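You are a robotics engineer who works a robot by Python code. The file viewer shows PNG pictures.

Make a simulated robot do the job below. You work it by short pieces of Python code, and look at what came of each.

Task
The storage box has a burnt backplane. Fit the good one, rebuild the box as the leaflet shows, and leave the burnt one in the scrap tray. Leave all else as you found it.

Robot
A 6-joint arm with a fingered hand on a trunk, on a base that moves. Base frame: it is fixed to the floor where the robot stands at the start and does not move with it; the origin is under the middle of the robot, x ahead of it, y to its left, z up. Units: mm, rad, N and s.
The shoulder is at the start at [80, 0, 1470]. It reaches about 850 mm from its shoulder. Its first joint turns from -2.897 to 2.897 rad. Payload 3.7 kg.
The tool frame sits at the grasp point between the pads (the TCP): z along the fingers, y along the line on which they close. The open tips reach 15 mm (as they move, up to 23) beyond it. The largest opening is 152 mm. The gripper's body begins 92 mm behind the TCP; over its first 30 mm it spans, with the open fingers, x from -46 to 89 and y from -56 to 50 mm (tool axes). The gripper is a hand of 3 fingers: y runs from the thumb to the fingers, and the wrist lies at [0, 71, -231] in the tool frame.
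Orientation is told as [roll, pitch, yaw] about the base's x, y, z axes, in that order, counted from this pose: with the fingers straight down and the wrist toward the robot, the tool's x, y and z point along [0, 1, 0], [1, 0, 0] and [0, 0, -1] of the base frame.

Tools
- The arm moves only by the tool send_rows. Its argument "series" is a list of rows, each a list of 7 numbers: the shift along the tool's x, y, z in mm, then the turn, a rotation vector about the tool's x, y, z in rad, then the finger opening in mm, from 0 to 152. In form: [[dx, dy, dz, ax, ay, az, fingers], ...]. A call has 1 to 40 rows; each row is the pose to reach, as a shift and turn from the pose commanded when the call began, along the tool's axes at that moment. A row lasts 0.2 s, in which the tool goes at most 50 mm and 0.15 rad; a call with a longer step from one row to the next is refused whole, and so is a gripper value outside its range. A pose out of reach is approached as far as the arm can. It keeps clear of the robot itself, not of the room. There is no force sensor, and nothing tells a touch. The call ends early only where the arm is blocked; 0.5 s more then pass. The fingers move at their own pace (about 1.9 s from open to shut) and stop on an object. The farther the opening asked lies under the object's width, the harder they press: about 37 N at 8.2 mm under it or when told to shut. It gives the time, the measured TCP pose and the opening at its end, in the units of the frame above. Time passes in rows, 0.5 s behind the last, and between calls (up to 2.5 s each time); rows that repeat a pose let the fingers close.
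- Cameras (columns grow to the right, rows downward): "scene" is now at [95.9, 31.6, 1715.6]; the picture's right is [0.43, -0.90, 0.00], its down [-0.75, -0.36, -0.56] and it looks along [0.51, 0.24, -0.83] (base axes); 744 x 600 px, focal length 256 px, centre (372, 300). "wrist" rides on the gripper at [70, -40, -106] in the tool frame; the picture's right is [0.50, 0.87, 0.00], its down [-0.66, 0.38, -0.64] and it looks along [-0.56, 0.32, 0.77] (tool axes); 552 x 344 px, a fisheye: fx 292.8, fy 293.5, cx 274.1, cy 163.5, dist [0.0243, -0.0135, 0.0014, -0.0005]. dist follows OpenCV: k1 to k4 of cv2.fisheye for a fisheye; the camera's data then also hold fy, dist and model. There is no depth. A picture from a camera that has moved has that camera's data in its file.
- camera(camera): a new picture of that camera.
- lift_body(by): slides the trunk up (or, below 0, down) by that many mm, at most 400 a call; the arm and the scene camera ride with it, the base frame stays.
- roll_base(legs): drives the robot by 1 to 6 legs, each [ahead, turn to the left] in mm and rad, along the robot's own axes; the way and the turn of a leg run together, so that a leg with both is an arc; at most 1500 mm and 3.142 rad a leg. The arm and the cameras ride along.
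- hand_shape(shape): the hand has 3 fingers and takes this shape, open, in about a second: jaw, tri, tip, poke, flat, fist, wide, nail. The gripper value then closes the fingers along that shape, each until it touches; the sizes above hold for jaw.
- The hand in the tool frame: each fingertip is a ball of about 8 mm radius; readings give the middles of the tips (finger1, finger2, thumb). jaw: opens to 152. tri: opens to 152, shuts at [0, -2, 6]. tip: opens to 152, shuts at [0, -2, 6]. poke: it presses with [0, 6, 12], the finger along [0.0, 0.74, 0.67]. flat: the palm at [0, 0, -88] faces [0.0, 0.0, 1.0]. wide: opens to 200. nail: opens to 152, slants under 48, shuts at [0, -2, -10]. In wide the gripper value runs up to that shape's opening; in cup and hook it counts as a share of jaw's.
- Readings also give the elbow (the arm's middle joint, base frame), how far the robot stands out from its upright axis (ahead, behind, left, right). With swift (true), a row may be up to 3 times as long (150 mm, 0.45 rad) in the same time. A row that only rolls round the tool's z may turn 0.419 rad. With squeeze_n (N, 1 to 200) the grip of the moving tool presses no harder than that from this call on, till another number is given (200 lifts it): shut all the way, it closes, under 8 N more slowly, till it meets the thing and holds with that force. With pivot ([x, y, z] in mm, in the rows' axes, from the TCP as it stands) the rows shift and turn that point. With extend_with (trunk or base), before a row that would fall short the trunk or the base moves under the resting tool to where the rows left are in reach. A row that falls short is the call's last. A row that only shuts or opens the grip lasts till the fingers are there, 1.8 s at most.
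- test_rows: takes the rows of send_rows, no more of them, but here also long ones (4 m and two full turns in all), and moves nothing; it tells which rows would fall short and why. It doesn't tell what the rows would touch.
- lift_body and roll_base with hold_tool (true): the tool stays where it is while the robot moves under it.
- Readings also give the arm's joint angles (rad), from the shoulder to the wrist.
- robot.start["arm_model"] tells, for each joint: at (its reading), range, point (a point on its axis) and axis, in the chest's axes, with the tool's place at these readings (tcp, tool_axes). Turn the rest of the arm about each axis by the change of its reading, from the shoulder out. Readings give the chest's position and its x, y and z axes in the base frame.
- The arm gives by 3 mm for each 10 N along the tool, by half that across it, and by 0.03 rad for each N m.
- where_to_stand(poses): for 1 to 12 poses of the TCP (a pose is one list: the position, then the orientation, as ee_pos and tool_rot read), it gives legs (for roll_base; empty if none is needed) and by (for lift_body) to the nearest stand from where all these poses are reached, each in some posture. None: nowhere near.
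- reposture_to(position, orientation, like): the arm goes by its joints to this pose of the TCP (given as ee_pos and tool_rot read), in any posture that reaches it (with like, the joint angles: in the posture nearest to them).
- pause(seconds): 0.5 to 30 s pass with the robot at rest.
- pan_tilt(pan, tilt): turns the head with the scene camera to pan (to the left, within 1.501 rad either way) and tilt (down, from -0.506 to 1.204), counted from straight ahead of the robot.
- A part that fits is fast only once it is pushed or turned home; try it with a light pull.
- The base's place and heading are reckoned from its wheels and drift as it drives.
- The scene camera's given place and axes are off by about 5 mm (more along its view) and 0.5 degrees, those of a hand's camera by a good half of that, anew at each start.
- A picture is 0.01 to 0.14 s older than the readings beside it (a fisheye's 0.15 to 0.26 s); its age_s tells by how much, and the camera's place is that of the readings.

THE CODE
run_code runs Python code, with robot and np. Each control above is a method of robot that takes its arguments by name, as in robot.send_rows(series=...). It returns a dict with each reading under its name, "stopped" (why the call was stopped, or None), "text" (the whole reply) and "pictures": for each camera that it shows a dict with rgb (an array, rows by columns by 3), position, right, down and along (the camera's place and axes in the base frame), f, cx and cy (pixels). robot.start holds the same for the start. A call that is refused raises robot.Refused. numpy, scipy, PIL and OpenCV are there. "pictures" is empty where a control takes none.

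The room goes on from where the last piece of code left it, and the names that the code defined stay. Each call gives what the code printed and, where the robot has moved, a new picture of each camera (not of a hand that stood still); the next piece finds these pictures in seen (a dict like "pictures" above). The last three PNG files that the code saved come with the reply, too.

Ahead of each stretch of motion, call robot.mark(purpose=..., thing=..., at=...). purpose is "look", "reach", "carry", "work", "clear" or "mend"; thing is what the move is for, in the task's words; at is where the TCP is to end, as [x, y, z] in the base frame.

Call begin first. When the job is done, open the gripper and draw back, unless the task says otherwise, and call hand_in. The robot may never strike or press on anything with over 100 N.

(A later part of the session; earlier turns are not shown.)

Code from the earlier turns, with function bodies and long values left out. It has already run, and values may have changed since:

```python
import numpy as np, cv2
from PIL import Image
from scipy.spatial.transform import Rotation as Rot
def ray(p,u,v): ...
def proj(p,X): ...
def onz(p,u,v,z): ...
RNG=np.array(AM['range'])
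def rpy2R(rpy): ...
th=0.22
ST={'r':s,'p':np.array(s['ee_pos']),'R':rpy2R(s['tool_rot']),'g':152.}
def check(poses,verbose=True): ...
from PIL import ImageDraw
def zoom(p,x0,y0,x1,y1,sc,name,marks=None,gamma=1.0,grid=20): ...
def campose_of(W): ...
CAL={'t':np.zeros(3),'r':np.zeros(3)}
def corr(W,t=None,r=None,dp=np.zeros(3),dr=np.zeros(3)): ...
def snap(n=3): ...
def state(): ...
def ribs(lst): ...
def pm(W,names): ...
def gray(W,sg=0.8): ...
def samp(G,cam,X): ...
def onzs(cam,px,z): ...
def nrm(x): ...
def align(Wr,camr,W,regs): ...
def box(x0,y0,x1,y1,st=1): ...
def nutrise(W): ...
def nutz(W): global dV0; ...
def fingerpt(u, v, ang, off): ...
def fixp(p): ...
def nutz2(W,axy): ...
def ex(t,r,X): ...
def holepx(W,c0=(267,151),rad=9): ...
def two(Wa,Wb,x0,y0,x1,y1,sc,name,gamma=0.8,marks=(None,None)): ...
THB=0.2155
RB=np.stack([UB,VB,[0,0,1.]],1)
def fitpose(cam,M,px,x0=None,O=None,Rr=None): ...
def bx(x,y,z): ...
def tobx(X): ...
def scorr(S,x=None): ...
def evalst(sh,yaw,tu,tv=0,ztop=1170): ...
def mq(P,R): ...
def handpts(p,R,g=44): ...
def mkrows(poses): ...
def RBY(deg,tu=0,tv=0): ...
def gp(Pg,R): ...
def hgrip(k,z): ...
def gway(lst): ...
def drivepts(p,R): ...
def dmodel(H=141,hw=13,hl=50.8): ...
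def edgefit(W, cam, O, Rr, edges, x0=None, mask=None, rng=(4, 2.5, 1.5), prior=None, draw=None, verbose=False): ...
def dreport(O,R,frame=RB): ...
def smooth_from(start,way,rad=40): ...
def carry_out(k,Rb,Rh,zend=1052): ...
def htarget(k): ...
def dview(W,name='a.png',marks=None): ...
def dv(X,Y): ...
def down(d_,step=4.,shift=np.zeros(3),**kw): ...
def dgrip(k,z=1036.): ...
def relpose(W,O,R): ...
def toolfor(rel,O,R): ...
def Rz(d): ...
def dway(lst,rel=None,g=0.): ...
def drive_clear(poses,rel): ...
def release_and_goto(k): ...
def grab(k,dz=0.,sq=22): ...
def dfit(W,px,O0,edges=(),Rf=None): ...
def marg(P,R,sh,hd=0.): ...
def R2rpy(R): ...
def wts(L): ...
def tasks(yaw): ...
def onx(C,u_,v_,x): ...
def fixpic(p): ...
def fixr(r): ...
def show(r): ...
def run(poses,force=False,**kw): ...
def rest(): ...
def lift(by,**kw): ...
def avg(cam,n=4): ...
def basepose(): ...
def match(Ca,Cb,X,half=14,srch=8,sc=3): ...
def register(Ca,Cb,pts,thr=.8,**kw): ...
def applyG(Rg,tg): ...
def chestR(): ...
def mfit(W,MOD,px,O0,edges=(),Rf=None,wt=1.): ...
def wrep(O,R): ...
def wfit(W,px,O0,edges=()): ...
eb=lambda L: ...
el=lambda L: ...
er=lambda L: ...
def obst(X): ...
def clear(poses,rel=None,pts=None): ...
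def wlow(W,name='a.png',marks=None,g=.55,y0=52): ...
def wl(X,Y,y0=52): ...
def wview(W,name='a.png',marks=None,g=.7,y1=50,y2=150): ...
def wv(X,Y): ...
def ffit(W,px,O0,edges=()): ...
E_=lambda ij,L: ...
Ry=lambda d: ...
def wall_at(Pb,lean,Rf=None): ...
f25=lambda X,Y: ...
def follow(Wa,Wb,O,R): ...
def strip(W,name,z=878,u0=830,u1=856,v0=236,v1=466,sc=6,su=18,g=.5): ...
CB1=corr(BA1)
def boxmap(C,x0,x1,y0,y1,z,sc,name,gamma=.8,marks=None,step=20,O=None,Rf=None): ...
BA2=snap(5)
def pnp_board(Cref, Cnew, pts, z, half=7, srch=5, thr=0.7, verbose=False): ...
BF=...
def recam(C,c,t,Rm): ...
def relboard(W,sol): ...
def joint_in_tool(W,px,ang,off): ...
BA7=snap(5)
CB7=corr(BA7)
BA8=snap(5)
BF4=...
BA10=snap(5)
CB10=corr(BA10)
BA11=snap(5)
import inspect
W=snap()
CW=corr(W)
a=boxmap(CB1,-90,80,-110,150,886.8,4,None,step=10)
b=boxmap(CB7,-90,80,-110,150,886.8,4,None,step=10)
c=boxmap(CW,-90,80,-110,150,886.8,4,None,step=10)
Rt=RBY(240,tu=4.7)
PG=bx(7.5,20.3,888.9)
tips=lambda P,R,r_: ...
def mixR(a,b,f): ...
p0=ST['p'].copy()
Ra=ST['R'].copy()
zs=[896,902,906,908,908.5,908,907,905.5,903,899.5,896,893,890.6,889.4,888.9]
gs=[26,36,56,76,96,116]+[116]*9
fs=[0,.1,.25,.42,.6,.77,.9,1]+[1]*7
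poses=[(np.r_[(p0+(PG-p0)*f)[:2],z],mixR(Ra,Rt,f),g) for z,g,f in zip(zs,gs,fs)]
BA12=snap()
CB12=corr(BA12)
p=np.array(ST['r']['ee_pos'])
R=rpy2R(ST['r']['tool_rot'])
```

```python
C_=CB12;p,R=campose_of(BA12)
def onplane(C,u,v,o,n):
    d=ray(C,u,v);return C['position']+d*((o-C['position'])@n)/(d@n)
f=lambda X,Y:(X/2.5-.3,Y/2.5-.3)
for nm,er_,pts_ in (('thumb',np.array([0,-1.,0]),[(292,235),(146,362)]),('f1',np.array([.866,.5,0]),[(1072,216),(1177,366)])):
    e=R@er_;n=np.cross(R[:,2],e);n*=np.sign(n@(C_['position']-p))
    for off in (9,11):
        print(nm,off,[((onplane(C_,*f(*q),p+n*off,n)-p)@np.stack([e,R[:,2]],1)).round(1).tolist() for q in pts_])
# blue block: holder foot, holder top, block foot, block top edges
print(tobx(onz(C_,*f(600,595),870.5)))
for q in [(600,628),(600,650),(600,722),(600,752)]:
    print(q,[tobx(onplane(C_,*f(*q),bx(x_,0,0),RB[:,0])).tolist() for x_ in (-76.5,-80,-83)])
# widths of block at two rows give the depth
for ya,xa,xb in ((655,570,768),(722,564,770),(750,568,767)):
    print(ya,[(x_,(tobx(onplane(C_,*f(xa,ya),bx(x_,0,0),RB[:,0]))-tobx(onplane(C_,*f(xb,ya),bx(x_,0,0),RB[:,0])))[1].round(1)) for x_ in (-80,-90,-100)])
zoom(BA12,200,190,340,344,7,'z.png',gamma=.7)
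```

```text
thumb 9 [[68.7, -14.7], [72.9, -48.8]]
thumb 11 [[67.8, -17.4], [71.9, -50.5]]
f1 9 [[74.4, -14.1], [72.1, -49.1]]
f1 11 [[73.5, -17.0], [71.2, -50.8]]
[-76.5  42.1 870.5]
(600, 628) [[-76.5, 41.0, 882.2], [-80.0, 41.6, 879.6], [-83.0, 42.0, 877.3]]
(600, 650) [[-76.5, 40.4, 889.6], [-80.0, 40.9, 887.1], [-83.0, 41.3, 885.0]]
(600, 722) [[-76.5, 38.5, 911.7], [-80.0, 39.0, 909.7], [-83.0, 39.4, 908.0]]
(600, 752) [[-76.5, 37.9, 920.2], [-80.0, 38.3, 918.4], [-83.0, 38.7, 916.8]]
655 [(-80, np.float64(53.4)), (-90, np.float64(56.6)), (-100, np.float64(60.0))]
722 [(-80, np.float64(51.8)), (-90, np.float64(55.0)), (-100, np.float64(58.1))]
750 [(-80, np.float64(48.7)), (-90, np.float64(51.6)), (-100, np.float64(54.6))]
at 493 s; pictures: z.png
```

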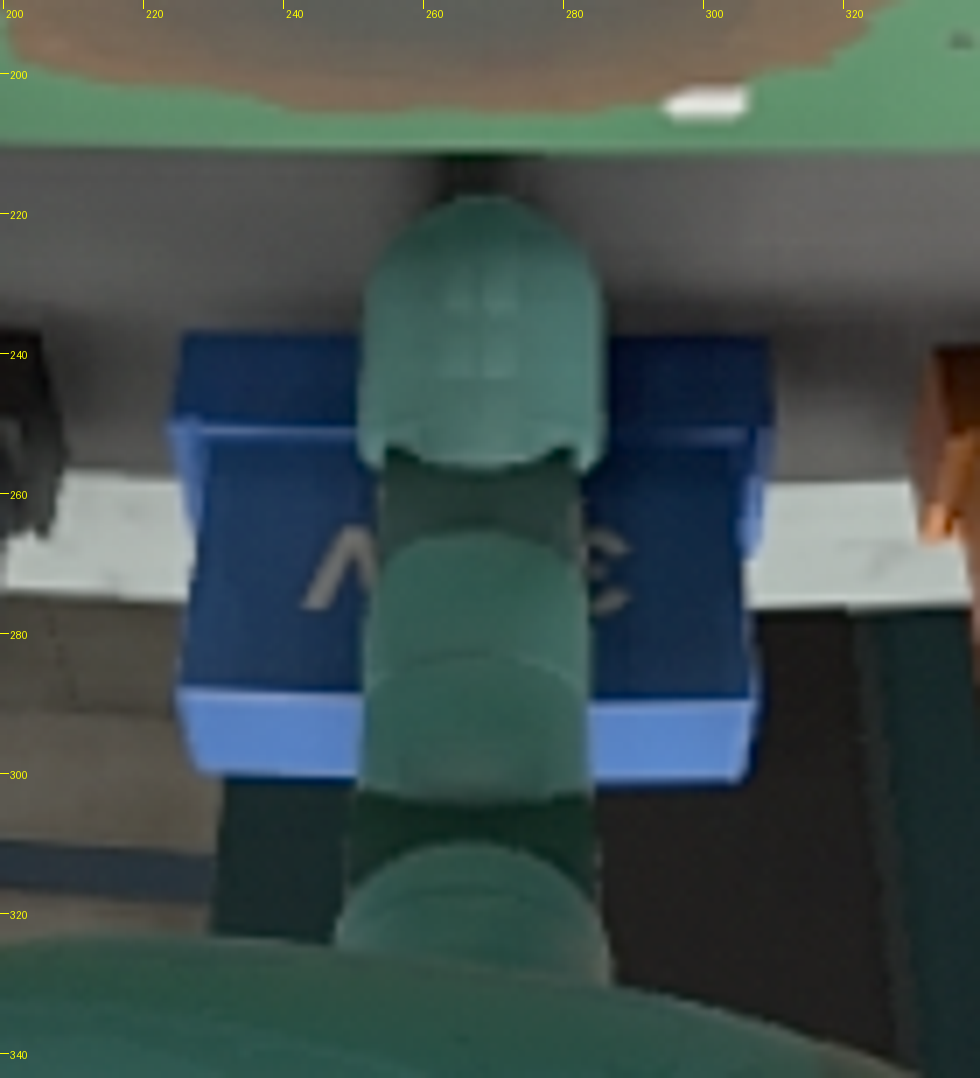

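```python
BFall=[bx(*x) for x in BF]
for nm in ['CB2','CB3','CB5','CB9','CB10','CB11','CB12']:
    C_=globals()[nm];print(nm,'cmd',tobx(C_['cmd'][0]),'meas',tobx(np.array(C_['read']['ee_pos'])),'chest',C_['read']['chest position'][2],'roterr box',(RB.T@Rot.from_matrix(rpy2R(C_['read']['tool_rot'])@C_['cmd'][1].T).as_rotvec()).round(3))
    try:
        so=pnp_board(CB1,C_,BFall,878.3);relboard(C_,so)
        pc,Rc=campose_of(C_);print('    true rot - cmd (box)',(RB.T@Rot.from_matrix(so[2].T@Rc@C_['cmd'][1].T).as_rotvec()).round(3))
    except Exception as e: print(e)
zoom(BA12,80,50,200,140,8,'z1.png',gamma=.7);zoom(BA12,350,50,470,140,8,'z2.png',gamma=.7)
```

```text
CB2 cmd [ 20.3  22.  883.3] meas [ 21.4  21.9 884.4] chest 1479.1 roterr box [ 0.001 -0.003  0.001]
code193:7: RuntimeWarning: Mean of empty slice.
  A=np.array(A);Q=np.array(Q);c=A.mean(0)
numpy/_core/_methods.py:144: RuntimeWarning: invalid value encountered in scalar divide
  ret = ret.dtype.type(ret / rcount)
matmul: Input operand 1 has a mismatch in its core dimension 0, with gufunc signature (n?,k),(k,m?)->(n?,m?) (size 3 is different from 0)
CB3 cmd [ 18.   22.  880.1] meas [ 21.6  21.8 886.7] chest 1479.2 roterr box [-0.008 -0.004  0.011]
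matmul: Input operand 1 has a mismatch in its core dimension 0, with gufunc signature (n?,k),(k,m?)->(n?,m?) (size 3 is different from 0)
CB5 cmd [ 17.3  20.5 884.4] meas [ 17.3  21.4 886.6] chest 1478.0 roterr box [-0.002 -0.004  0.003]
matmul: Input operand 1 has a mismatch in its core dimension 0, with gufunc signature (n?,k),(k,m?)->(n?,m?) (size 3 is different from 0)
CB9 cmd [  0.2  19.8 903. ] meas [  0.3  22.3 901.3] chest 1478.5 roterr box [ 0.005 -0.001  0.002]
matmul: Input operand 1 has a mismatch in its core dimension 0, with gufunc signature (n?,k),(k,m?)->(n?,m?) (size 3 is different from 0)
CB10 cmd [  1.9  19.8 892.5] meas [  2.   21.5 892.5] chest 1478.7 roterr box [ 0.005 -0.002  0.002]
matmul: Input operand 1 has a mismatch in its core dimension 0, with gufunc signature (n?,k),(k,m?)->(n?,m?) (size 3 is different from 0)
CB11 cmd [  1.4  19.  889.5] meas [ -1.3  19.8 893.2] chest 1479.8 roterr box [0.009 0.001 0.003]
matmul: Input operand 1 has a mismatch in its core dimension 0, with gufunc signature (n?,k),(k,m?)->(n?,m?) (size 3 is different from 0)
CB12 cmd [  7.5  20.3 888.9] meas [  9.5  20.9 892. ] chest 1477.8 roterr box [0.005 0.009 0.002]
matmul: Input operand 1 has a mismatch in its core dimension 0, with gufunc signature (n?,k),(k,m?)->(n?,m?) (size 3 is different from 0)
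at 493 s; pictures: z1.png, z2.png
```

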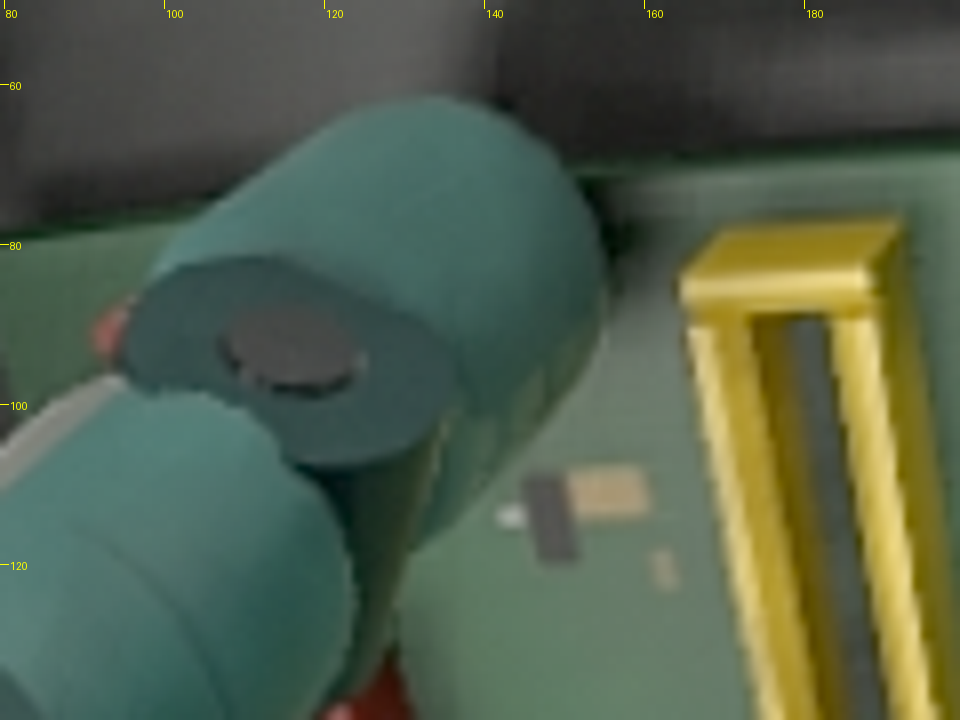

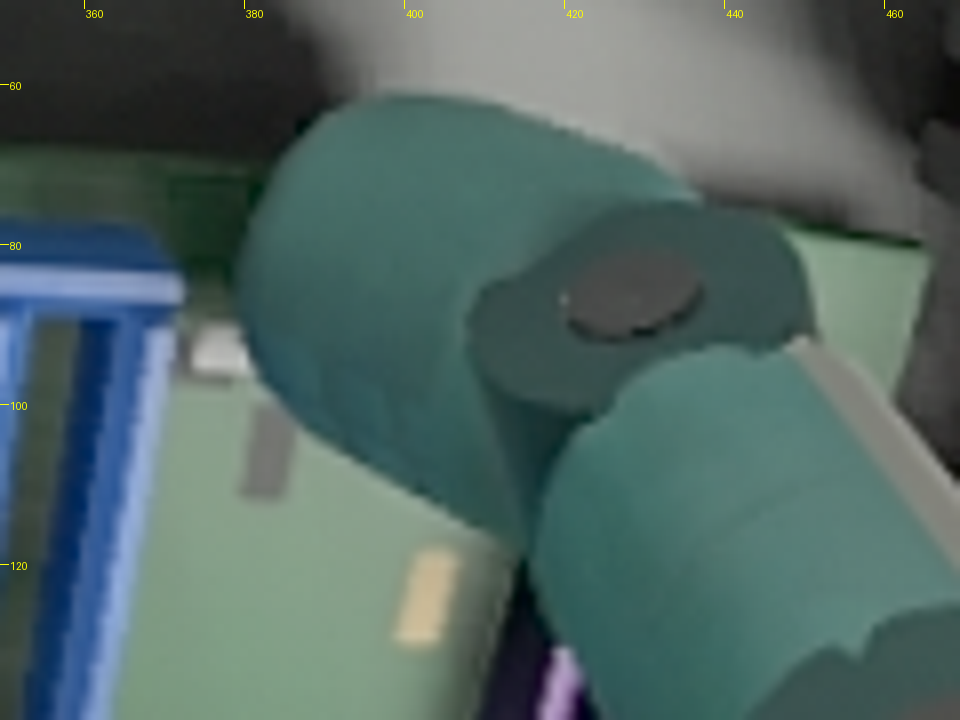

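```python
def truepose(C_,ref=None,pts=None,z=878.3,**kw):
    so=pnp_board(CB1 if ref is None else ref,C_,BF if pts is None else pts,z,**kw);c,t,Rm=so;pc,Rc=campose_of(C_)
    return Rm.T@(pc-c-t)+c,Rm.T@Rc
PTS=list(BF)+list(BF4)
for nm in ['CB1','CB2','CB3','CB4','CB5','CB6','CB7','CB9','CB10','CB11','CB12']:
    C_=globals()[nm]
    try:
        P_,R_=truepose(C_,pts=PTS,thr=.75)
        print(nm,'cmd',tobx(C_['cmd'][0]),'true-cmd',(RB.T@(P_-C_['cmd'][0])).round(1),'meas-cmd',(RB.T@(np.array(C_['read']['ee_pos'])-C_['cmd'][0])).round(1),'rot',(RB.T@Rot.from_matrix(R_@C_['cmd'][1].T).as_rotvec()).round(3))
        print('     tips',[tobx(P_+R_@np.array(t_)).tolist() for t_ in C_['tips']])
    except Exception as e: print(nm,e)
```

```text
33 shift [0. 0. 0.] rot deg [-0. -0.  0.] rms 0.0 at [  4.4  12.2 878.3]
CB1 cmd [ 21.   20.3 935. ] true-cmd [ 4.4 -3.6  0.4] meas-cmd [ 1.3 -0.2 -0.1] rot [ 0.01  0.   -0.  ]
     tips [[65.8, -52.5, 928.4], [-54.4, 16.7, 928.7], [64.7, 84.8, 929.5]]
30 shift [-0.19  0.2  -1.56] rot deg [-0.1  -0.12  0.1 ] rms 0.14 at [  3.2  15.1 878.3]
CB2 cmd [ 20.3  22.  883.3] true-cmd [ 3.1 -2.3  2.8] meas-cmd [ 1.1 -0.1  1.1] rot [ 0.006 -0.001 -0.002]
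     tips [[63.7, -49.5, 879.4], [-56.5, 19.8, 879.2], [62.8, 87.8, 880.0]]
28 shift [-1.16 -0.49 -0.05] rot deg [-0.03  0.07 -0.19] rms 0.18 at [  0.9  14.1 878.3]
CB3 cmd [ 18.   22.  880.1] true-cmd [ 6.  -1.4  7.2] meas-cmd [ 3.6 -0.2  6.6] rot [-0.004 -0.006  0.013]
     tips [[55.2, -32.5, 881.6], [-46.1, 19.9, 880.8], [57.6, 79.2, 880.1]]
25 shift [-1.5  -1.37 -0.72] rot deg [-0.12 -0.   -0.23] rms 0.17 at [  0.2  17.5 878.3]
CB4 cmd [ 18.   22.  892.1] true-cmd [ 4.4 -1.6  1. ] meas-cmd [1.3 0.5 0.7] rot [0.011 0.002 0.009]
     tips [[52.8, -30.0, 886.9], [-37.4, 19.8, 887.2], [52.5, 73.2, 887.4]]
28 shift [-2.15 -1.58 -1.29] rot deg [-0.14  0.12  0.18] rms 0.14 at [  0.9  14.1 878.3]
CB5 cmd [ 17.3  20.5 884.4] true-cmd [ 5.6 -2.2  3.4] meas-cmd [0.  0.9 2.2] rot [ 0.002 -0.005 -0.001]
     tips [[56.9, -40.1, 881.0], [-45.9, 18.0, 881.7], [57.3, 79.1, 881.8]]
14 shift [-1.4  -0.42 -0.5 ] rot deg [-0.61 -0.25  0.24] rms 0.22 at [ 17.6  18.4 878.3]
CB6 cmd [ -1.   20.5 912. ] true-cmd [ 4.4 -1.3 -0.2] meas-cmd [ 0.5  1.  -2.2] rot [ 0.018  0.003 -0.003]
     tips [[15.1, -1.1, 921.9], [-19.0, 19.8, 922.7], [15.8, 39.6, 921.7]]
10 shift [-1.59 -0.71  1.34] rot deg [-0.22 -0.21  0.02] rms 0.08 at [ -8.4  32.5 878.3]
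CB7 cmd [  2.5  19.7 882. ] true-cmd [ 4.5 -0.7 -0.3] meas-cmd [-0.1  0.8  1. ] rot [ 0.012  0.002 -0.   ]
     tips [[18.8, -1.2, 891.9], [-15.4, 19.5, 892.6], [18.1, 38.9, 892.6]]
14 shift [ 0.7  -1.78 -0.49] rot deg [-0.46 -0.09  0.22] rms 0.23 at [ 16.9  16.6 878.3]
CB9 cmd [  0.2  19.8 903. ] true-cmd [ 3.  -1.1 -0.6] meas-cmd [ 0.1  2.5 -1.7] rot [ 0.015  0.002 -0.003]
     tips [[10.6, 5.1, 898.1], [-12.7, 17.7, 898.6], [12.2, 34.9, 897.6]]
14 shift [ 0.74 -2.23 -1.95] rot deg [ 0.62  0.14 -0.29] rms 0.16 at [  3.4   1.5 878.3]
CB10 cmd [  1.9  19.8 892.5] true-cmd [ 3.8 -0.3  2.2] meas-cmd [0.1 1.7 0. ] rot [-0.003 -0.005  0.007]
     tips [[17.6, -0.9, 888.2], [-19.0, 18.7, 888.7], [17.0, 40.8, 888.4]]
12 shift [ 0.3  -1.28  0.05] rot deg [-0.19 -0.02  0.1 ] rms 0.23 at [ 15.   11.4 878.3]
CB11 cmd [  1.4  19.  889.5] true-cmd [ 0.4 -0.8  4.8] meas-cmd [-2.7  0.8  3.7] rot [0.015 0.001 0.   ]
     tips [[7.4, 8.5, 891.2], [-6.0, 17.7, 892.4], [6.5, 26.4, 891.7]]
27 shift [ 0.19 -1.42 -0.74] rot deg [-0.24 -0.05  0.14] rms 0.25 at [ -2.   14.9 878.3]
CB12 cmd [  7.5  20.3 888.9] true-cmd [ 3.9 -1.3  3.9] meas-cmd [2.  0.6 3.1] rot [0.011 0.008 0.   ]
     tips [[46.2, -38.4, 889.0], [-53.7, 19.2, 881.6], [45.7, 76.5, 889.6]]
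at 493 s; pictures: none, as the robot has not moved
```

```python
run([(ST['p']+RB@np.array([.6,0,1.5]),ST['R'],116),(ST['p']+RB@np.array([1.2,0,3.0]),ST['R'],116)])
rest();state()
BA13=snap();CB13=corr(BA13)
def rep(C_,**kw):
    P_,R_=truepose(C_,pts=PTS,thr=.75,**kw)
    print('cmd',tobx(C_['cmd'][0]),'true-cmd',(RB.T@(P_-C_['cmd'][0])).round(1),'meas-cmd',(RB.T@(np.array(C_['read']['ee_pos'])-C_['cmd'][0])).round(1),'rot',(RB.T@Rot.from_matrix(R_@C_['cmd'][1].T).as_rotvec()).round(3))
    print('     tips',[tobx(P_+R_@np.array(t_)).tolist() for t_ in C_['tips']]);return P_,R_
rep(CB12);rep(CB13);
P_,R_=truepose(CB13,ref=CB12,pts=PTS,thr=.85);p12,R12=campose_of(CB12)
print('direct change',(RB.T@(P_-p12)).round(2),(RB.T@Rot.from_matrix(R_@R12.T).as_rotvec()).round(4))
```

```text
rows 2 margin 0.658 max dq 0.01 bad [] q end [ 0.33 -0.24  0.    1.87  0.69 -1.35  1.81]
{'stopped': None, 't': 493.4, 'finger_gap': 116.0, 'joint angles': [0.325, -0.239, 0.0, 1.869, 0.696, -1.353, 1.812], 'robot x, y, heading': [363.4, 23.2, 0.341]} chest z 1478.7
meas-cmd uv [0.5 1.  1. ] [0.002 0.004 0.003]
tcp [708.7 -28.5 893. ] cmd [708.4 -29.4 891.9] rot err [0.005 0.004 0.002] gap 116.0 [[58.6, 32.5, 5.6], [-57.9, 34.1, 7.1], [0.7, -66.7, 6.4]]
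27 shift [ 0.19 -1.42 -0.74] rot deg [-0.24 -0.05  0.14] rms 0.25 at [ -2.   14.9 878.3]
cmd [  7.5  20.3 888.9] true-cmd [ 3.9 -1.3  3.9] meas-cmd [2.  0.6 3.1] rot [0.011 0.008 0.   ]
     tips [[46.2, -38.4, 889.0], [-53.7, 19.2, 881.6], [45.7, 76.5, 889.6]]
27 shift [-0.8  -1.51 -0.72] rot deg [-0.25 -0.12  0.05] rms 0.18 at [ -2.   14.9 878.3]
cmd [  8.7  20.3 891.9] true-cmd [ 3.7 -1.5  1.6] meas-cmd [0.3 0.9 1.1] rot [ 0.013  0.003 -0.001]
     tips [[47.2, -38.6, 889.8], [-54.0, 18.5, 881.1], [46.8, 76.3, 890.6]]
33 shift [-0.8  -0.14  0.28] rot deg [ 0.04 -0.02 -0.09] rms 0.33 at [  4.4  12.2 878.3]
direct change [ 0.82 -0.14  0.48] [ 0.001 -0.006 -0.001]
at 494 s; pictures: scene, wrist
```

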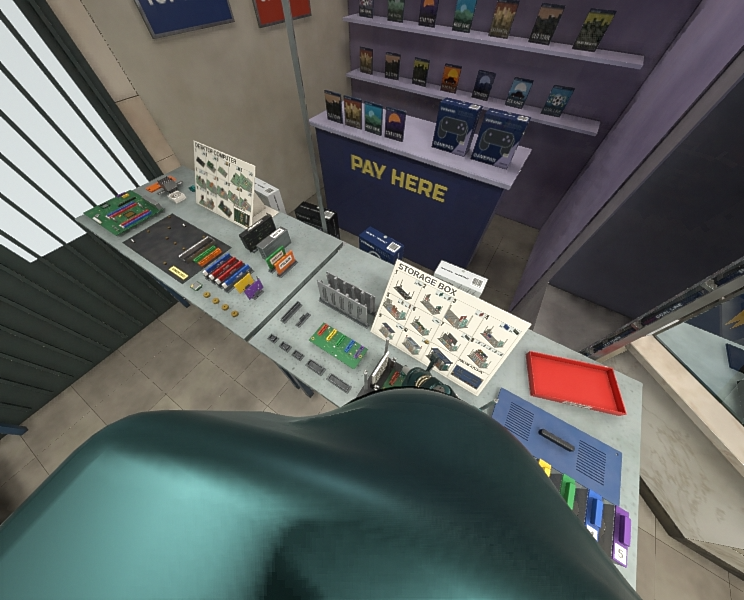

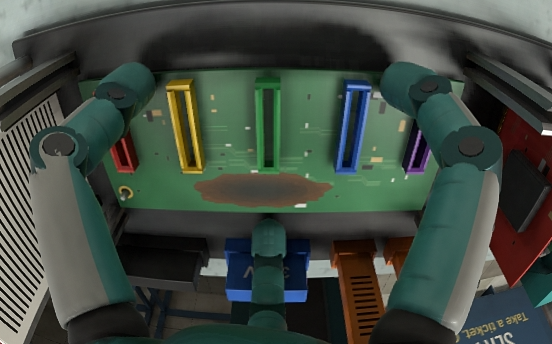

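```python
def tipover(W,name,rad=(8,10.5),raw=False):
    C_=W if raw else corr(W);p,R=campose_of(W);ims=[]
    for t_ in W['tips']:
        X=p+R@np.array(t_);c0=proj(C_,X)[0];x0,y0=int(c0[0])-40,int(c0[1])-40
        a=(255*(np.pad(W['rgb'],((60,60),(60,60),(0,0)))[y0+60:y0+140,x0+60:x0+140]/255.)**.7).astype(np.uint8)
        im=Image.fromarray(a).resize((480,480),Image.BICUBIC);d=ImageDraw.Draw(im)
        dv_=X-C_['position'];dv_/=np.linalg.norm(dv_);e1=np.cross(dv_,[0,0,1.]);e1/=np.linalg.norm(e1);e2=np.cross(dv_,e1)
        for r_ in rad:
            q=proj(C_,[X+r_*(np.cos(t)*e1+np.sin(t)*e2) for t in np.linspace(0,2*np.pi,40)])
            d.point([((u-x0+.5)*6,(v-y0+.5)*6) for u,v in q],fill=(255,0,255))
            for u,v in q: d.ellipse([(u-x0+.5)*6-1,(v-y0+.5)*6-1,(u-x0+.5)*6+1,(v-y0+.5)*6+1],fill=(255,0,255))
        ims.append(np.array(im))
    o=np.hstack([ims[2],ims[1],ims[0]])
    if name: Image.fromarray(o).save(name)
    return o
Image.fromarray(np.vstack([tipover(BA13,None),tipover(BA2,None),tipover(BA10,None)])).save('t.png')
```

```text
at 494 s; pictures: t.png
```

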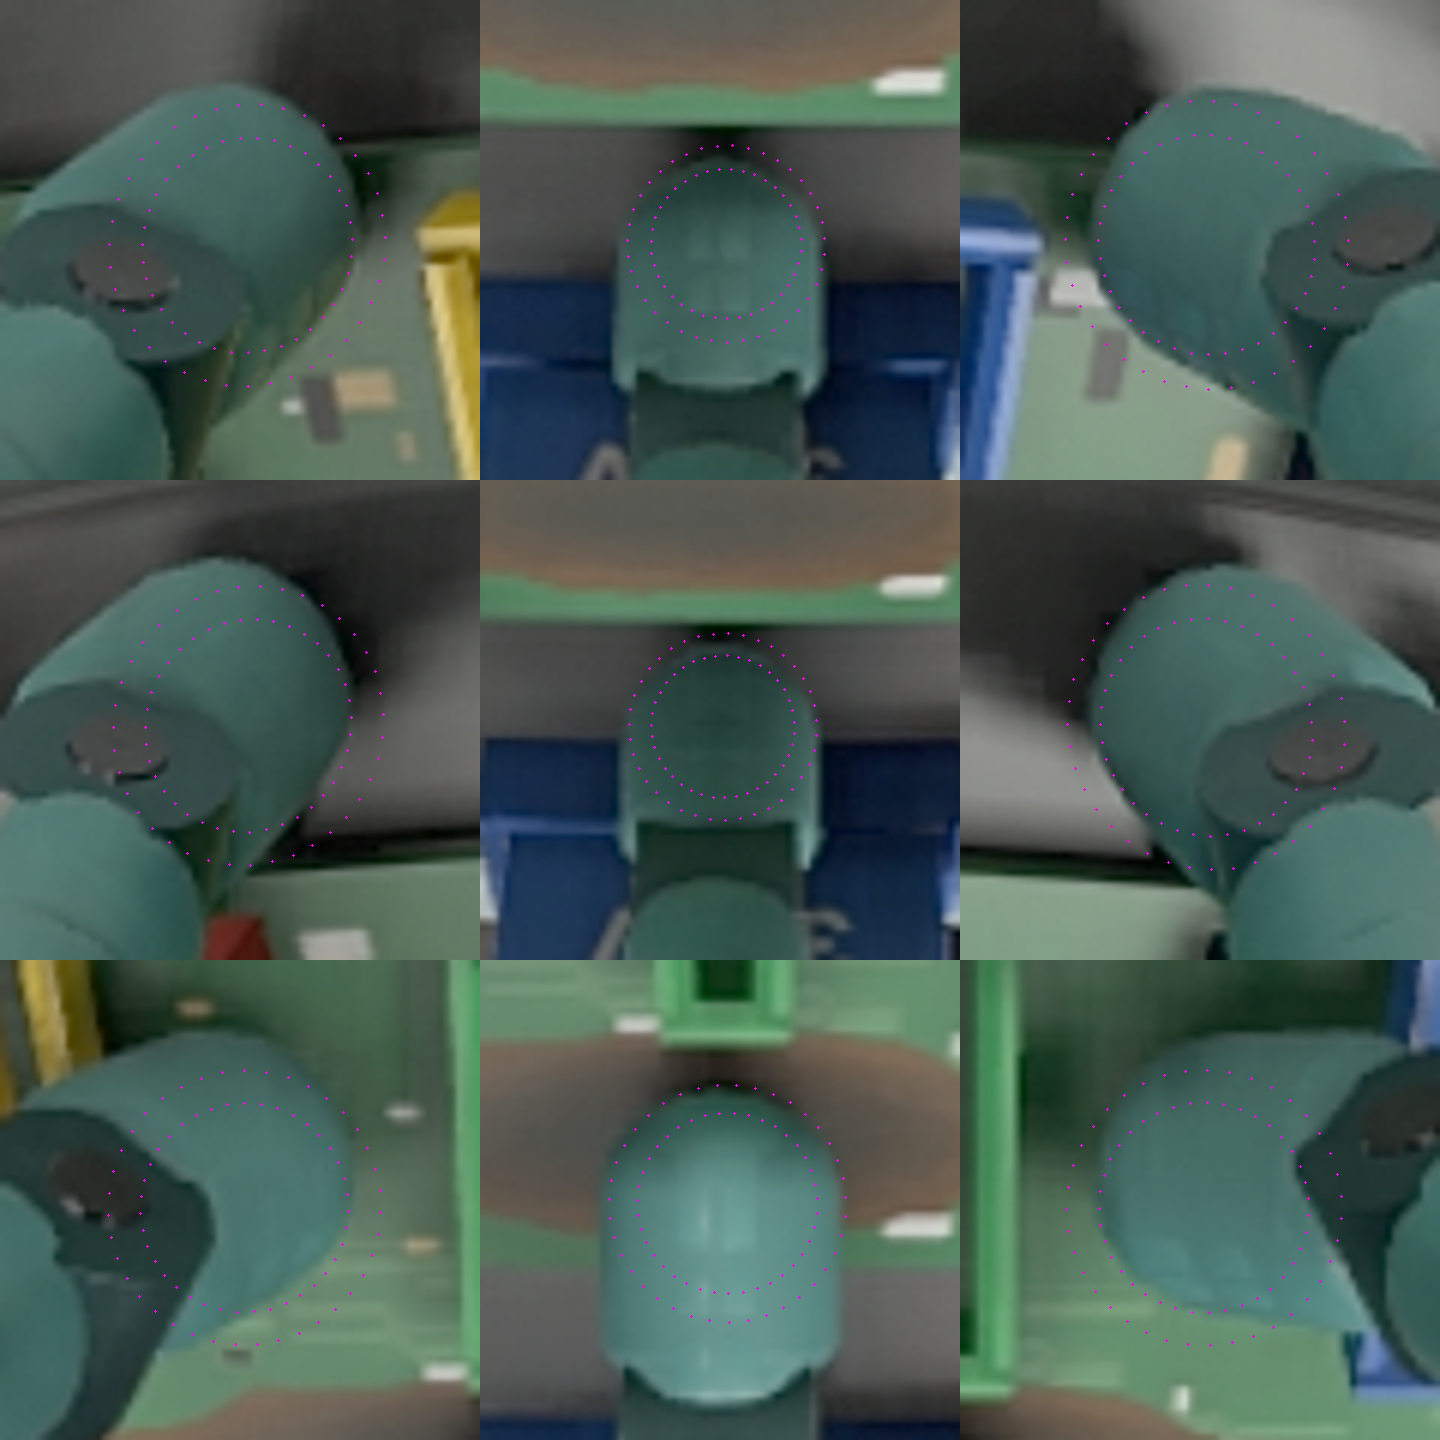

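```python
P1=ST['p']+[0,0,-1.0];R1=RBY(240,tu=4.5)
run([(P1,R1,116),(P1,R1,96),(P1,R1,96),(P1,R1,96)],squeeze_n=22)
rest();state()
BA14=snap();CB14=corr(BA14);rep(CB14)
Image.fromarray(BA14['rgb']).resize((1380,860),Image.BICUBIC).save('w.png')
tipover(BA14,'t.png');
```

```text
rows 4 margin 0.662 max dq 0.01 bad [] q end [ 0.33 -0.24  0.    1.87  0.69 -1.34  1.81]
{'stopped': None, 't': 495.6, 'finger_gap': 86.2, 'joint angles': [0.326, -0.244, 0.0, 1.881, 0.695, -1.347, 1.812], 'robot x, y, heading': [363.4, 23.2, 0.339]} chest z 1478.1
meas-cmd uv [-0.4  0.4  5.1] [ 0.006 -0.012 -0.003]
tcp [709.4 -30.9 896.2] cmd [708.4 -29.4 890.9] rot err [ 0.008 -0.012  0.   ] gap 89.4 [[46.0, 26.3, 5.9], [-42.5, 24.7, 6.0], [-0.4, -53.1, 6.0]]
22 shift [-0.15 -0.79 -1.94] rot deg [-0.26 -0.01  0.42] rms 0.17 at [ -6.4  11.6 878.3]
cmd [  8.7  20.3 890.9] true-cmd [ 3.1 -3.5  6.1] meas-cmd [ 1.  -1.5  5.3] rot [ 0.012 -0.012 -0.007]
     tips [[38.6, -29.1, 892.9], [-36.6, 17.2, 886.5], [38.8, 62.9, 893.9]]
at 496 s; pictures: scene, wrist, w.png, t.png
```

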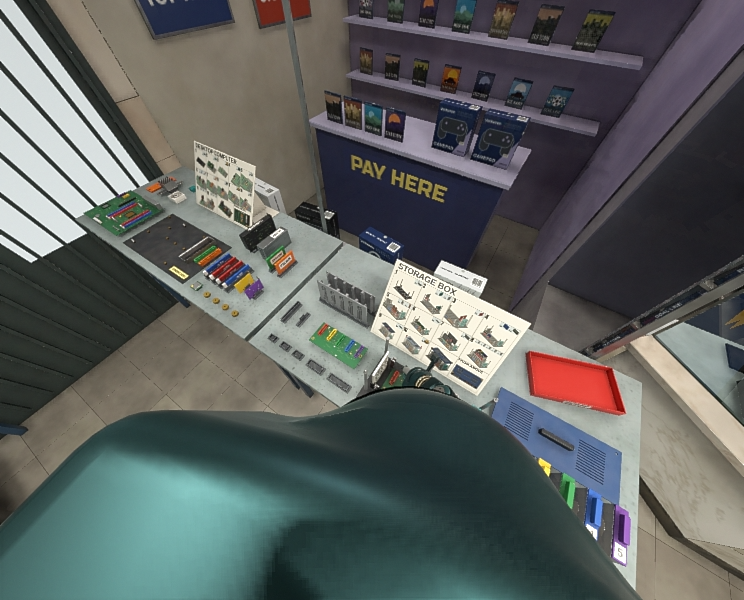

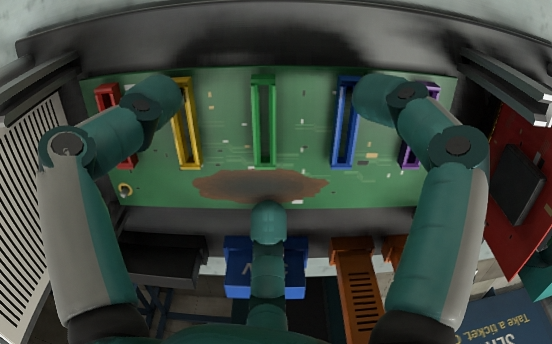

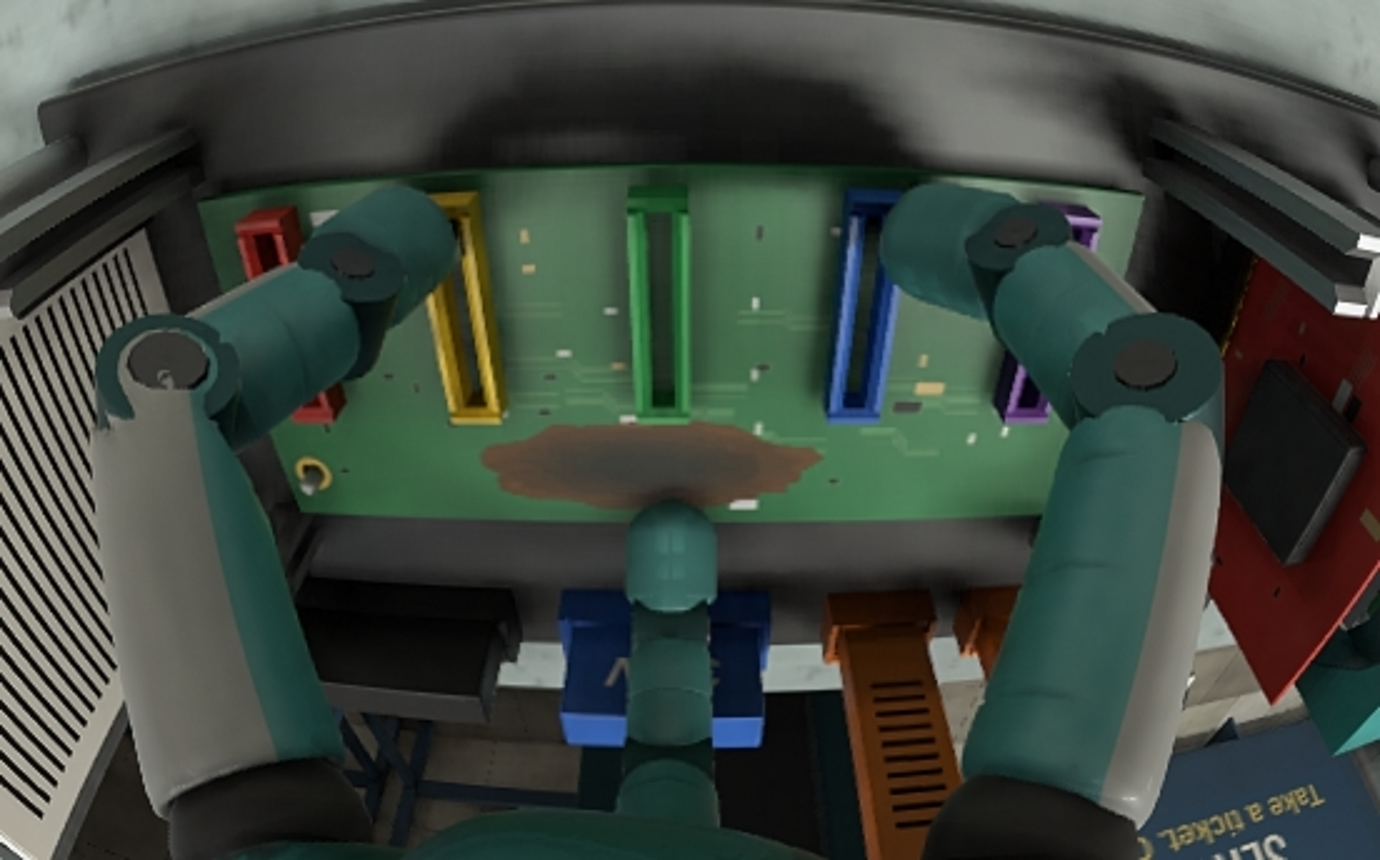

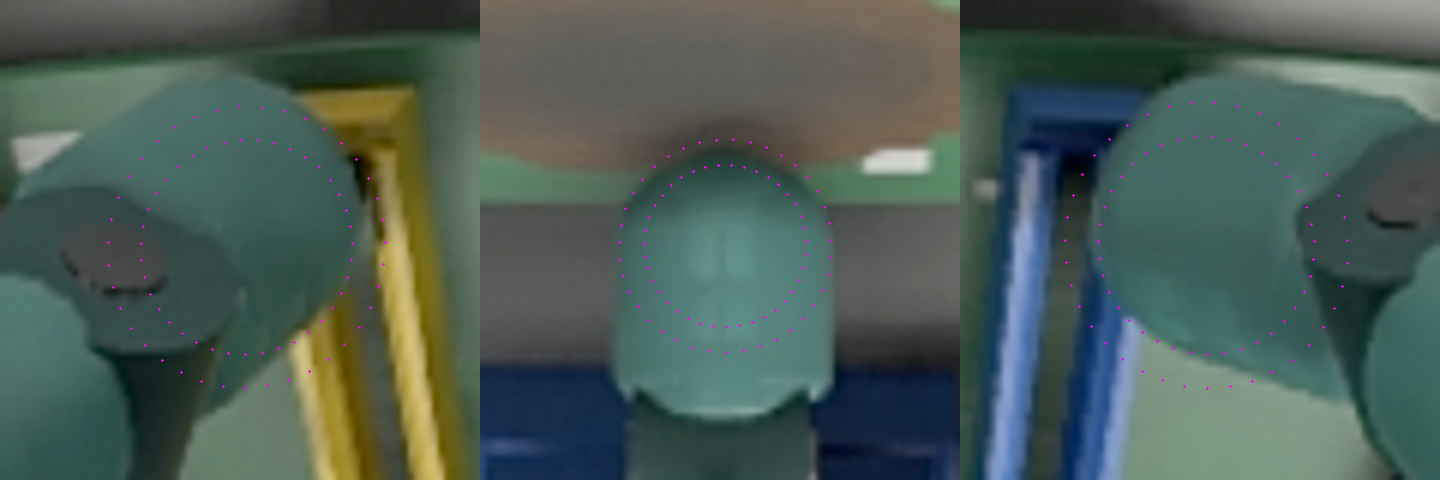

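```python
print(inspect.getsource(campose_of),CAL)
def truepose(W,ref=None,pts=None,z=878.3,**kw):
    C_=corr(W);so=pnp_board(CB1 if ref is None else ref,C_,PTS if pts is None else pts,z,**kw);c,t,Rm=so;pc,Rc=campose_of(W)
    return Rm.T@(pc-c-t)+c,Rm.T@Rc,recam(C_,c,t,Rm)
def rep(W,**kw):
    P_,R_,Cr=truepose(W,thr=.75,**kw)
    print('cmd',tobx(W['cmd'][0]),'true-cmd',(RB.T@(P_-W['cmd'][0])).round(1),'meas-cmd',(RB.T@(np.array(W['read']['ee_pos'])-W['cmd'][0])).round(1),'rot',(RB.T@Rot.from_matrix(R_@W['cmd'][1].T).as_rotvec()).round(3))
    print('     tips',[tobx(P_+R_@np.array(t_)).tolist() for t_ in W['tips']]);return P_,R_,Cr
RC={}
for nm in ['BA1','BA2','BA3','BA4','BA7','BA9','BA10','BA11','BA12','BA13','BA14']:
    print(nm);RC[nm]=rep(globals()[nm])
Image.fromarray(np.vstack([tipover(BA7,None),tipover(BA8,None),tipover(BA11,None)])).save('t.png')
```

```text
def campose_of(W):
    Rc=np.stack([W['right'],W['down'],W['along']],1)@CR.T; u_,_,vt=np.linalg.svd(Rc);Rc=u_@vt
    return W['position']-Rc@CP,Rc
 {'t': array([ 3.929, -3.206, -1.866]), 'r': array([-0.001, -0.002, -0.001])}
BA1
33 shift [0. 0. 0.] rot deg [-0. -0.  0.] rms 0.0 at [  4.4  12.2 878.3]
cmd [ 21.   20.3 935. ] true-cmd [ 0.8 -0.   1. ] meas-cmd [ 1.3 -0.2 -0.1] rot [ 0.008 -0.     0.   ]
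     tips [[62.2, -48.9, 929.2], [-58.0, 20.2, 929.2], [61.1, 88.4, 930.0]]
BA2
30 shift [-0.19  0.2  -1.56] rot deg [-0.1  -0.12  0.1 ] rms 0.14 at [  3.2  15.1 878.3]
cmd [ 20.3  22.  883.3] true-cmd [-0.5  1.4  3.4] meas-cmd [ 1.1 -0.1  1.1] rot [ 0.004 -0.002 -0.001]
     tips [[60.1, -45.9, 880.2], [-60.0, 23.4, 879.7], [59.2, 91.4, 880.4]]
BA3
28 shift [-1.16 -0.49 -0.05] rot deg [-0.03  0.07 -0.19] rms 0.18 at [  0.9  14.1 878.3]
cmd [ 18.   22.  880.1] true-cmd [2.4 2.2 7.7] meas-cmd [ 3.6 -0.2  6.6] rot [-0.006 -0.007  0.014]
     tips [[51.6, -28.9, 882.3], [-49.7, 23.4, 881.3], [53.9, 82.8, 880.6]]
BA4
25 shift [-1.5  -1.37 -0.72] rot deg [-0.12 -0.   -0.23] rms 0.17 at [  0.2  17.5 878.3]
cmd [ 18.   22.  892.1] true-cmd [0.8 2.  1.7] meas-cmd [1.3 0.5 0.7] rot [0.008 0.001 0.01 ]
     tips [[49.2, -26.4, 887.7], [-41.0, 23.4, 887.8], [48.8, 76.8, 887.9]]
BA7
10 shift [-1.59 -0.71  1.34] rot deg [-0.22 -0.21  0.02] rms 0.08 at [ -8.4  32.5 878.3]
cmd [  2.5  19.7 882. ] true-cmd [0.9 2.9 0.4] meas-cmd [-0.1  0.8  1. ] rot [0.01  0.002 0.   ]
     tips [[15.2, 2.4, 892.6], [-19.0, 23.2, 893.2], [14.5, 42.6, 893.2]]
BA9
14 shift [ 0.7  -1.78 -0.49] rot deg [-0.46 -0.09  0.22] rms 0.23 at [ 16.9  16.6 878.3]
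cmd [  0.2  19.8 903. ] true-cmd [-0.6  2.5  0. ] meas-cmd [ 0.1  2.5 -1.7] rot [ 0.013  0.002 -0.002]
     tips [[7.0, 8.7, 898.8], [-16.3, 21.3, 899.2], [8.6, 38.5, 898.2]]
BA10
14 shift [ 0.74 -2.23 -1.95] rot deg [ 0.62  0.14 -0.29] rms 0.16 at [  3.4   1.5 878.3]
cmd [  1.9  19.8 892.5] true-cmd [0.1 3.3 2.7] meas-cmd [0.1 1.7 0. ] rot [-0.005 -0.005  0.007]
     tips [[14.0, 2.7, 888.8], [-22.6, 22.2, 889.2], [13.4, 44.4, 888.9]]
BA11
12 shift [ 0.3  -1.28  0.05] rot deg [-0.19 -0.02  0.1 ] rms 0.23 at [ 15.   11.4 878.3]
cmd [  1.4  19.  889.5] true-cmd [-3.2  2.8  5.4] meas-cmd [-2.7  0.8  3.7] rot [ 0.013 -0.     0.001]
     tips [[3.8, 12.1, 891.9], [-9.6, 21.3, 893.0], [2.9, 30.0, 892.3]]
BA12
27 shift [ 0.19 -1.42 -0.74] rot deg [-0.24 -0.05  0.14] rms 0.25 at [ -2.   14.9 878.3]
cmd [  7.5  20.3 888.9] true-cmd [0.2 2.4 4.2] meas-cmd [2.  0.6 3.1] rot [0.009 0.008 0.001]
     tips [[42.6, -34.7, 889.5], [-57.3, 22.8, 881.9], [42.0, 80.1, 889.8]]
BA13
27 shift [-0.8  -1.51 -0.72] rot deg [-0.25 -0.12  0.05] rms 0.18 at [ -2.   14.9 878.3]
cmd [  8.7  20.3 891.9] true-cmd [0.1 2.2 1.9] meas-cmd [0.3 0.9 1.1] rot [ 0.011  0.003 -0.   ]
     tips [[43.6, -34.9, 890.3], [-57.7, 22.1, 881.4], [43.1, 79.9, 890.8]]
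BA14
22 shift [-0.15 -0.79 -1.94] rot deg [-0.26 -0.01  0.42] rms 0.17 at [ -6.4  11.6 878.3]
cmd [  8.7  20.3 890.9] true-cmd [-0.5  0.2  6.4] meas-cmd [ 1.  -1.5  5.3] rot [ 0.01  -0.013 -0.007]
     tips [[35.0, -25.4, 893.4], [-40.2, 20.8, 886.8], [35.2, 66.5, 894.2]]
at 496 s; pictures: t.png
```

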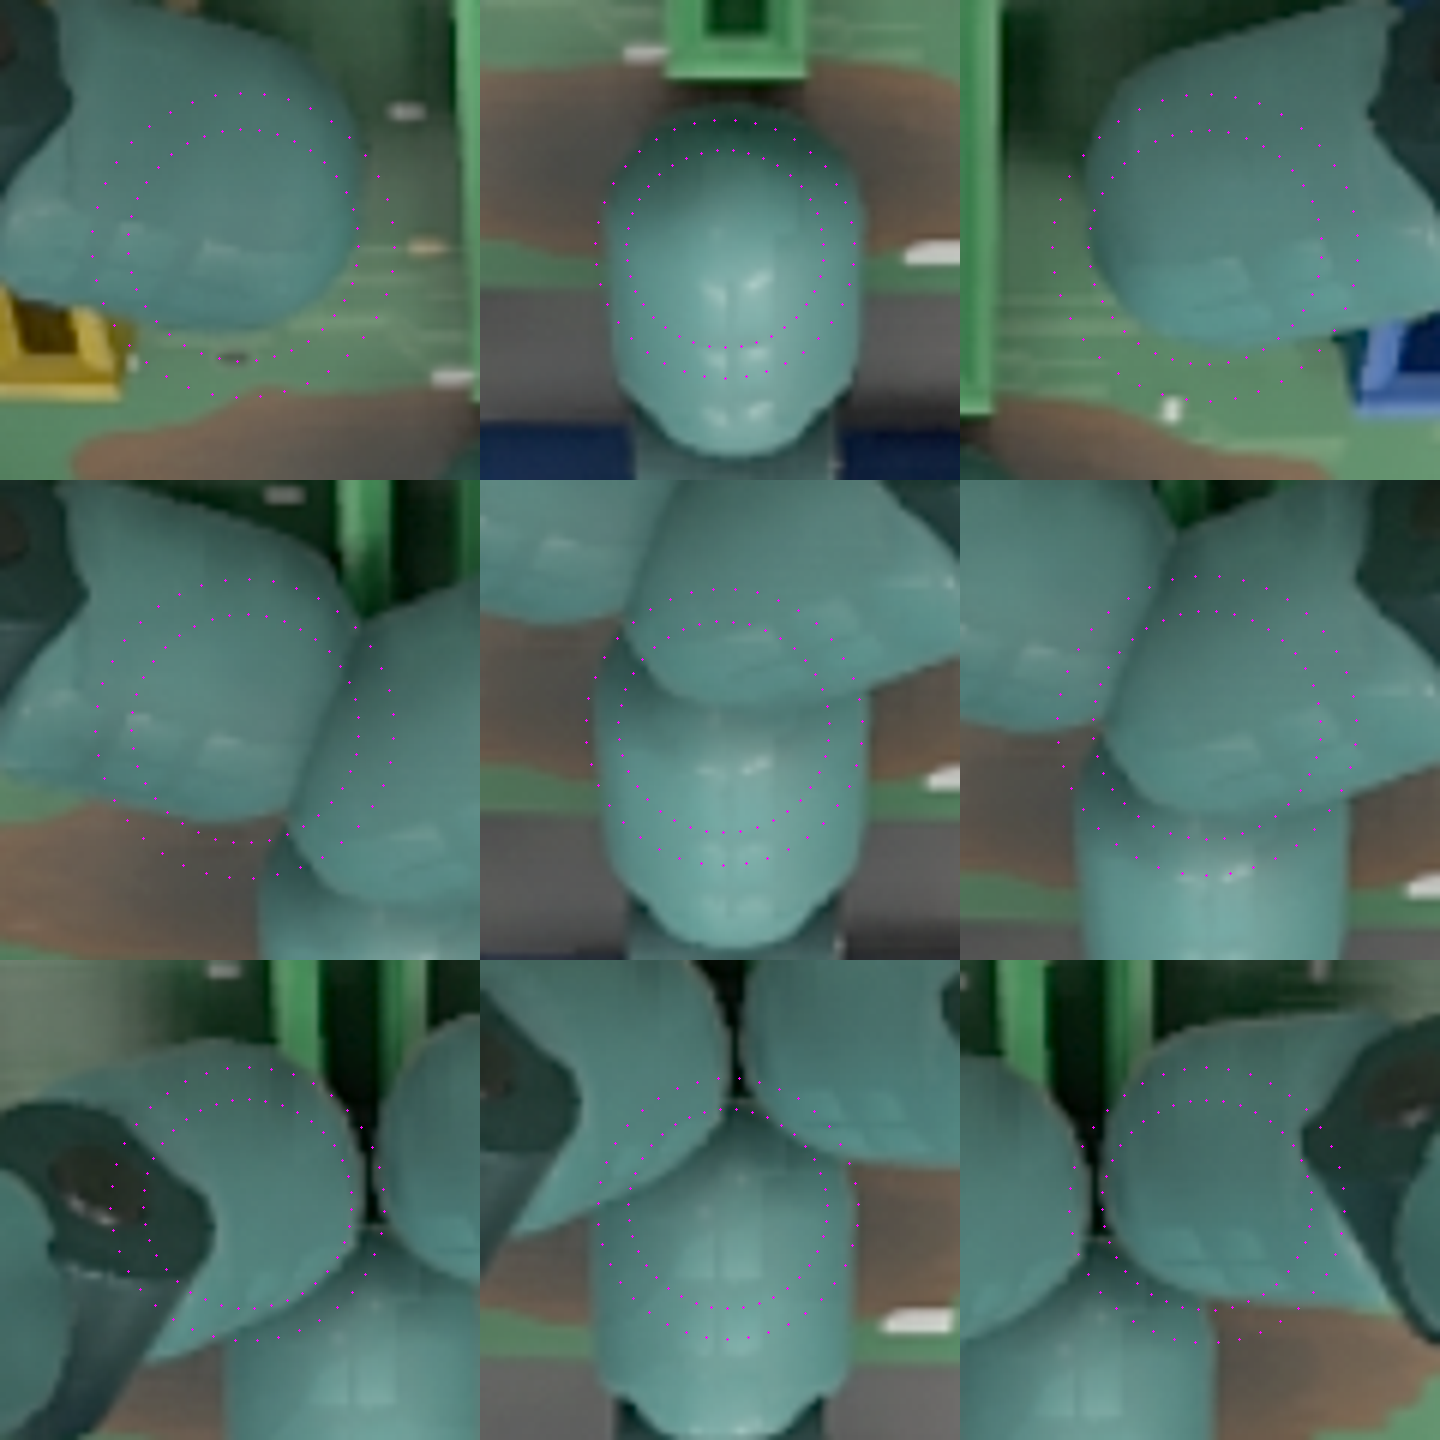

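```python
print(np.degrees(THB-th),RNG.round(2).tolist());basepose()
for yaw in (180,285,290,295,300):
    for z in (893,920,960,1000,1060):
        P=bx(33,20,z);print(yaw,z,[mq(P,RBY(yaw,tu=t_)) for t_ in (0,3,6)],end=' | ')
    print()
```

```text
-0.2578310078088707 [[-2.86, 2.86], [-1.15, 2.16], [0.0, 0.0], [0.03, 2.57], [-2.86, 2.86], [-2.01, 0.96], [-3.0, 3.0]]
base [361.8 -57.4   0. ] heading tf 7.1 shoulder [441.2 -47.6   0. ]
180 893 [(np.float64(-0.04), 5), (np.float64(-0.03), 5), (np.float64(-0.01), 5)] | 180 920 [(np.float64(-0.05), 5), (np.float64(-0.04), 5), (np.float64(-0.02), 5)] | 180 960 [(np.float64(-0.06), 5), (np.float64(-0.05), 5), (np.float64(-0.04), 5)] | 180 1000 [(np.float64(-0.06), 5), (np.float64(-0.06), 5), (np.float64(-0.05), 5)] | 180 1060 [(np.float64(-0.08), 5), (np.float64(-0.07), 5), (np.float64(-0.07), 5)] | 
285 893 [(np.float64(0.11), 4), (np.float64(0.14), 4), (np.float64(0.18), 4)] | 285 920 [(np.float64(0.03), 4), (np.float64(0.06), 4), (np.float64(0.1), 4)] | 285 960 [(np.float64(-0.08), 4), (np.float64(-0.05), 4), (np.float64(-0.02), 4)] | 285 1000 [(np.float64(-0.19), 4), (np.float64(-0.16), 4), (np.float64(-0.13), 4)] | 285 1060 [(np.float64(-0.33), 4), (np.float64(-0.31), 4), (np.float64(-0.29), 4)] | 
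290 893 [(np.float64(0.07), 4), (np.float64(0.1), 4), (np.float64(0.13), 4)] | 290 920 [(np.float64(-0.01), 4), (np.float64(0.02), 4), (np.float64(0.05), 4)] | 290 960 [(np.float64(-0.13), 4), (np.float64(-0.1), 4), (np.float64(-0.07), 4)] | 290 1000 [(np.float64(-0.23), 4), (np.float64(-0.21), 4), (np.float64(-0.18), 4)] | 290 1060 [(np.float64(-0.38), 4), (np.float64(-0.36), 4), (np.float64(-0.33), 4)] | 
295 893 [(np.float64(0.02), 4), (np.float64(0.05), 4), (np.float64(0.09), 4)] | 295 920 [(np.float64(-0.06), 4), (np.float64(-0.03), 4), (np.float64(0.0), 4)] | 295 960 [(np.float64(-0.17), 4), (np.float64(-0.15), 4), (np.float64(-0.11), 4)] | 295 1000 [(np.float64(-0.28), 4), (np.float64(-0.26), 4), (np.float64(-0.23), 4)] | 295 1060 [(np.float64(-0.42), 4), (np.float64(-0.4), 4), (np.float64(-0.38), 4)] | 
300 893 [(np.float64(-0.02), 4), (np.float64(0.01), 4), (np.float64(0.04), 4)] | 300 920 [(np.float64(-0.1), 4), (np.float64(-0.07), 4), (np.float64(-0.04), 4)] | 300 960 [(np.float64(-0.22), 4), (np.float64(-0.19), 4), (np.float64(-0.16), 4)] | 300 1000 [(np.float64(-0.33), 4), (np.float64(-0.3), 4), (np.float64(-0.27), 4)] | 300 1060 [(np.float64(-0.47), 4), (np.float64(-0.45), 4), (np.float64(-0.43), 4)] | 
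at 496 s; pictures: none, as the robot has not moved
```

```python
Rt=RBY(240,tu=3.5);PG=bx(18.5,19.9,889.8)
print(tips(PG,Rt,72),tips(PG,Rt,59.5),tips(PG,Rt,68.4))
p0=ST['p'].copy();Ra=ST['R'].copy()
zs=[896,899.5,900.5,900.5,899.5,897,894,891.6,890.3,889.8]
gs=[104,116,128]+[128]*7
fs=[0,.2,.5,.8,1]+[1]*5
poses=[(np.r_[(p0+(PG-p0)*f)[:2],z],mixR(Ra,Rt,f),g) for z,g,f in zip(zs,gs,fs)]
robot.mark(purpose='mend',thing='burnt backplane',at=[float(x) for x in PG])
r=run(poses,squeeze_n=7)
rest();state()
BA15=snap();P_,R_,Cr=rep(BA15)
Image.fromarray(BA15['rgb']).resize((1380,860),Image.BICUBIC).save('w.png')
boxmap(Cr,-90,80,-110,150,886.8,4,'a.png',step=10);
```

```text
[array([ 54.8, -42.5, 885.7]), array([-53. ,  19.9, 879.1]), array([ 54.8,  82.3, 885.7])] [array([ 48.6, -31.6, 885.3]), array([-40.5,  19.9, 879.9]), array([ 48.6,  71.4, 885.3])] [array([ 53. , -39.3, 885.6]), array([-49.4,  19.9, 879.3]), array([ 53. ,  79.1, 885.6])]
rows 10 margin 0.624 max dq 0.01 bad [] q end [ 0.31 -0.2   0.    1.82  0.68 -1.36  1.83]
{'stopped': None, 't': 498.6, 'finger_gap': 127.7, 'joint angles': [0.312, -0.197, 0.0, 1.831, 0.684, -1.361, 1.84], 'robot x, y, heading': [363.4, 23.2, 0.341]} chest z 1478.8
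meas-cmd uv [0.7 0.9 1.3] [ 0.002  0.005 -0.002]
tcp [718.8 -28.9 891.1] cmd [718.2 -29.8 889.8] rot err [0.005 0.006 0.   ] gap 127.7 [[62.7, 36.2, 5.5], [-63.0, 36.0, 6.1], [-1.4, -72.3, 6.7]]
30 shift [-1.38 -1.68 -0.94] rot deg [-0.25 -0.08  0.09] rms 0.16 at [  2.7  10.6 878.3]
cmd [ 18.5  19.9 889.8] true-cmd [0.4 1.8 2. ] meas-cmd [0.7 0.9 1.3] rot [ 0.008  0.006 -0.002]
     tips [[55.2, -41.0, 887.7], [-53.3, 22.3, 881.6], [54.2, 85.0, 887.6]]
at 499 s; pictures: scene, wrist, w.png, a.png
```

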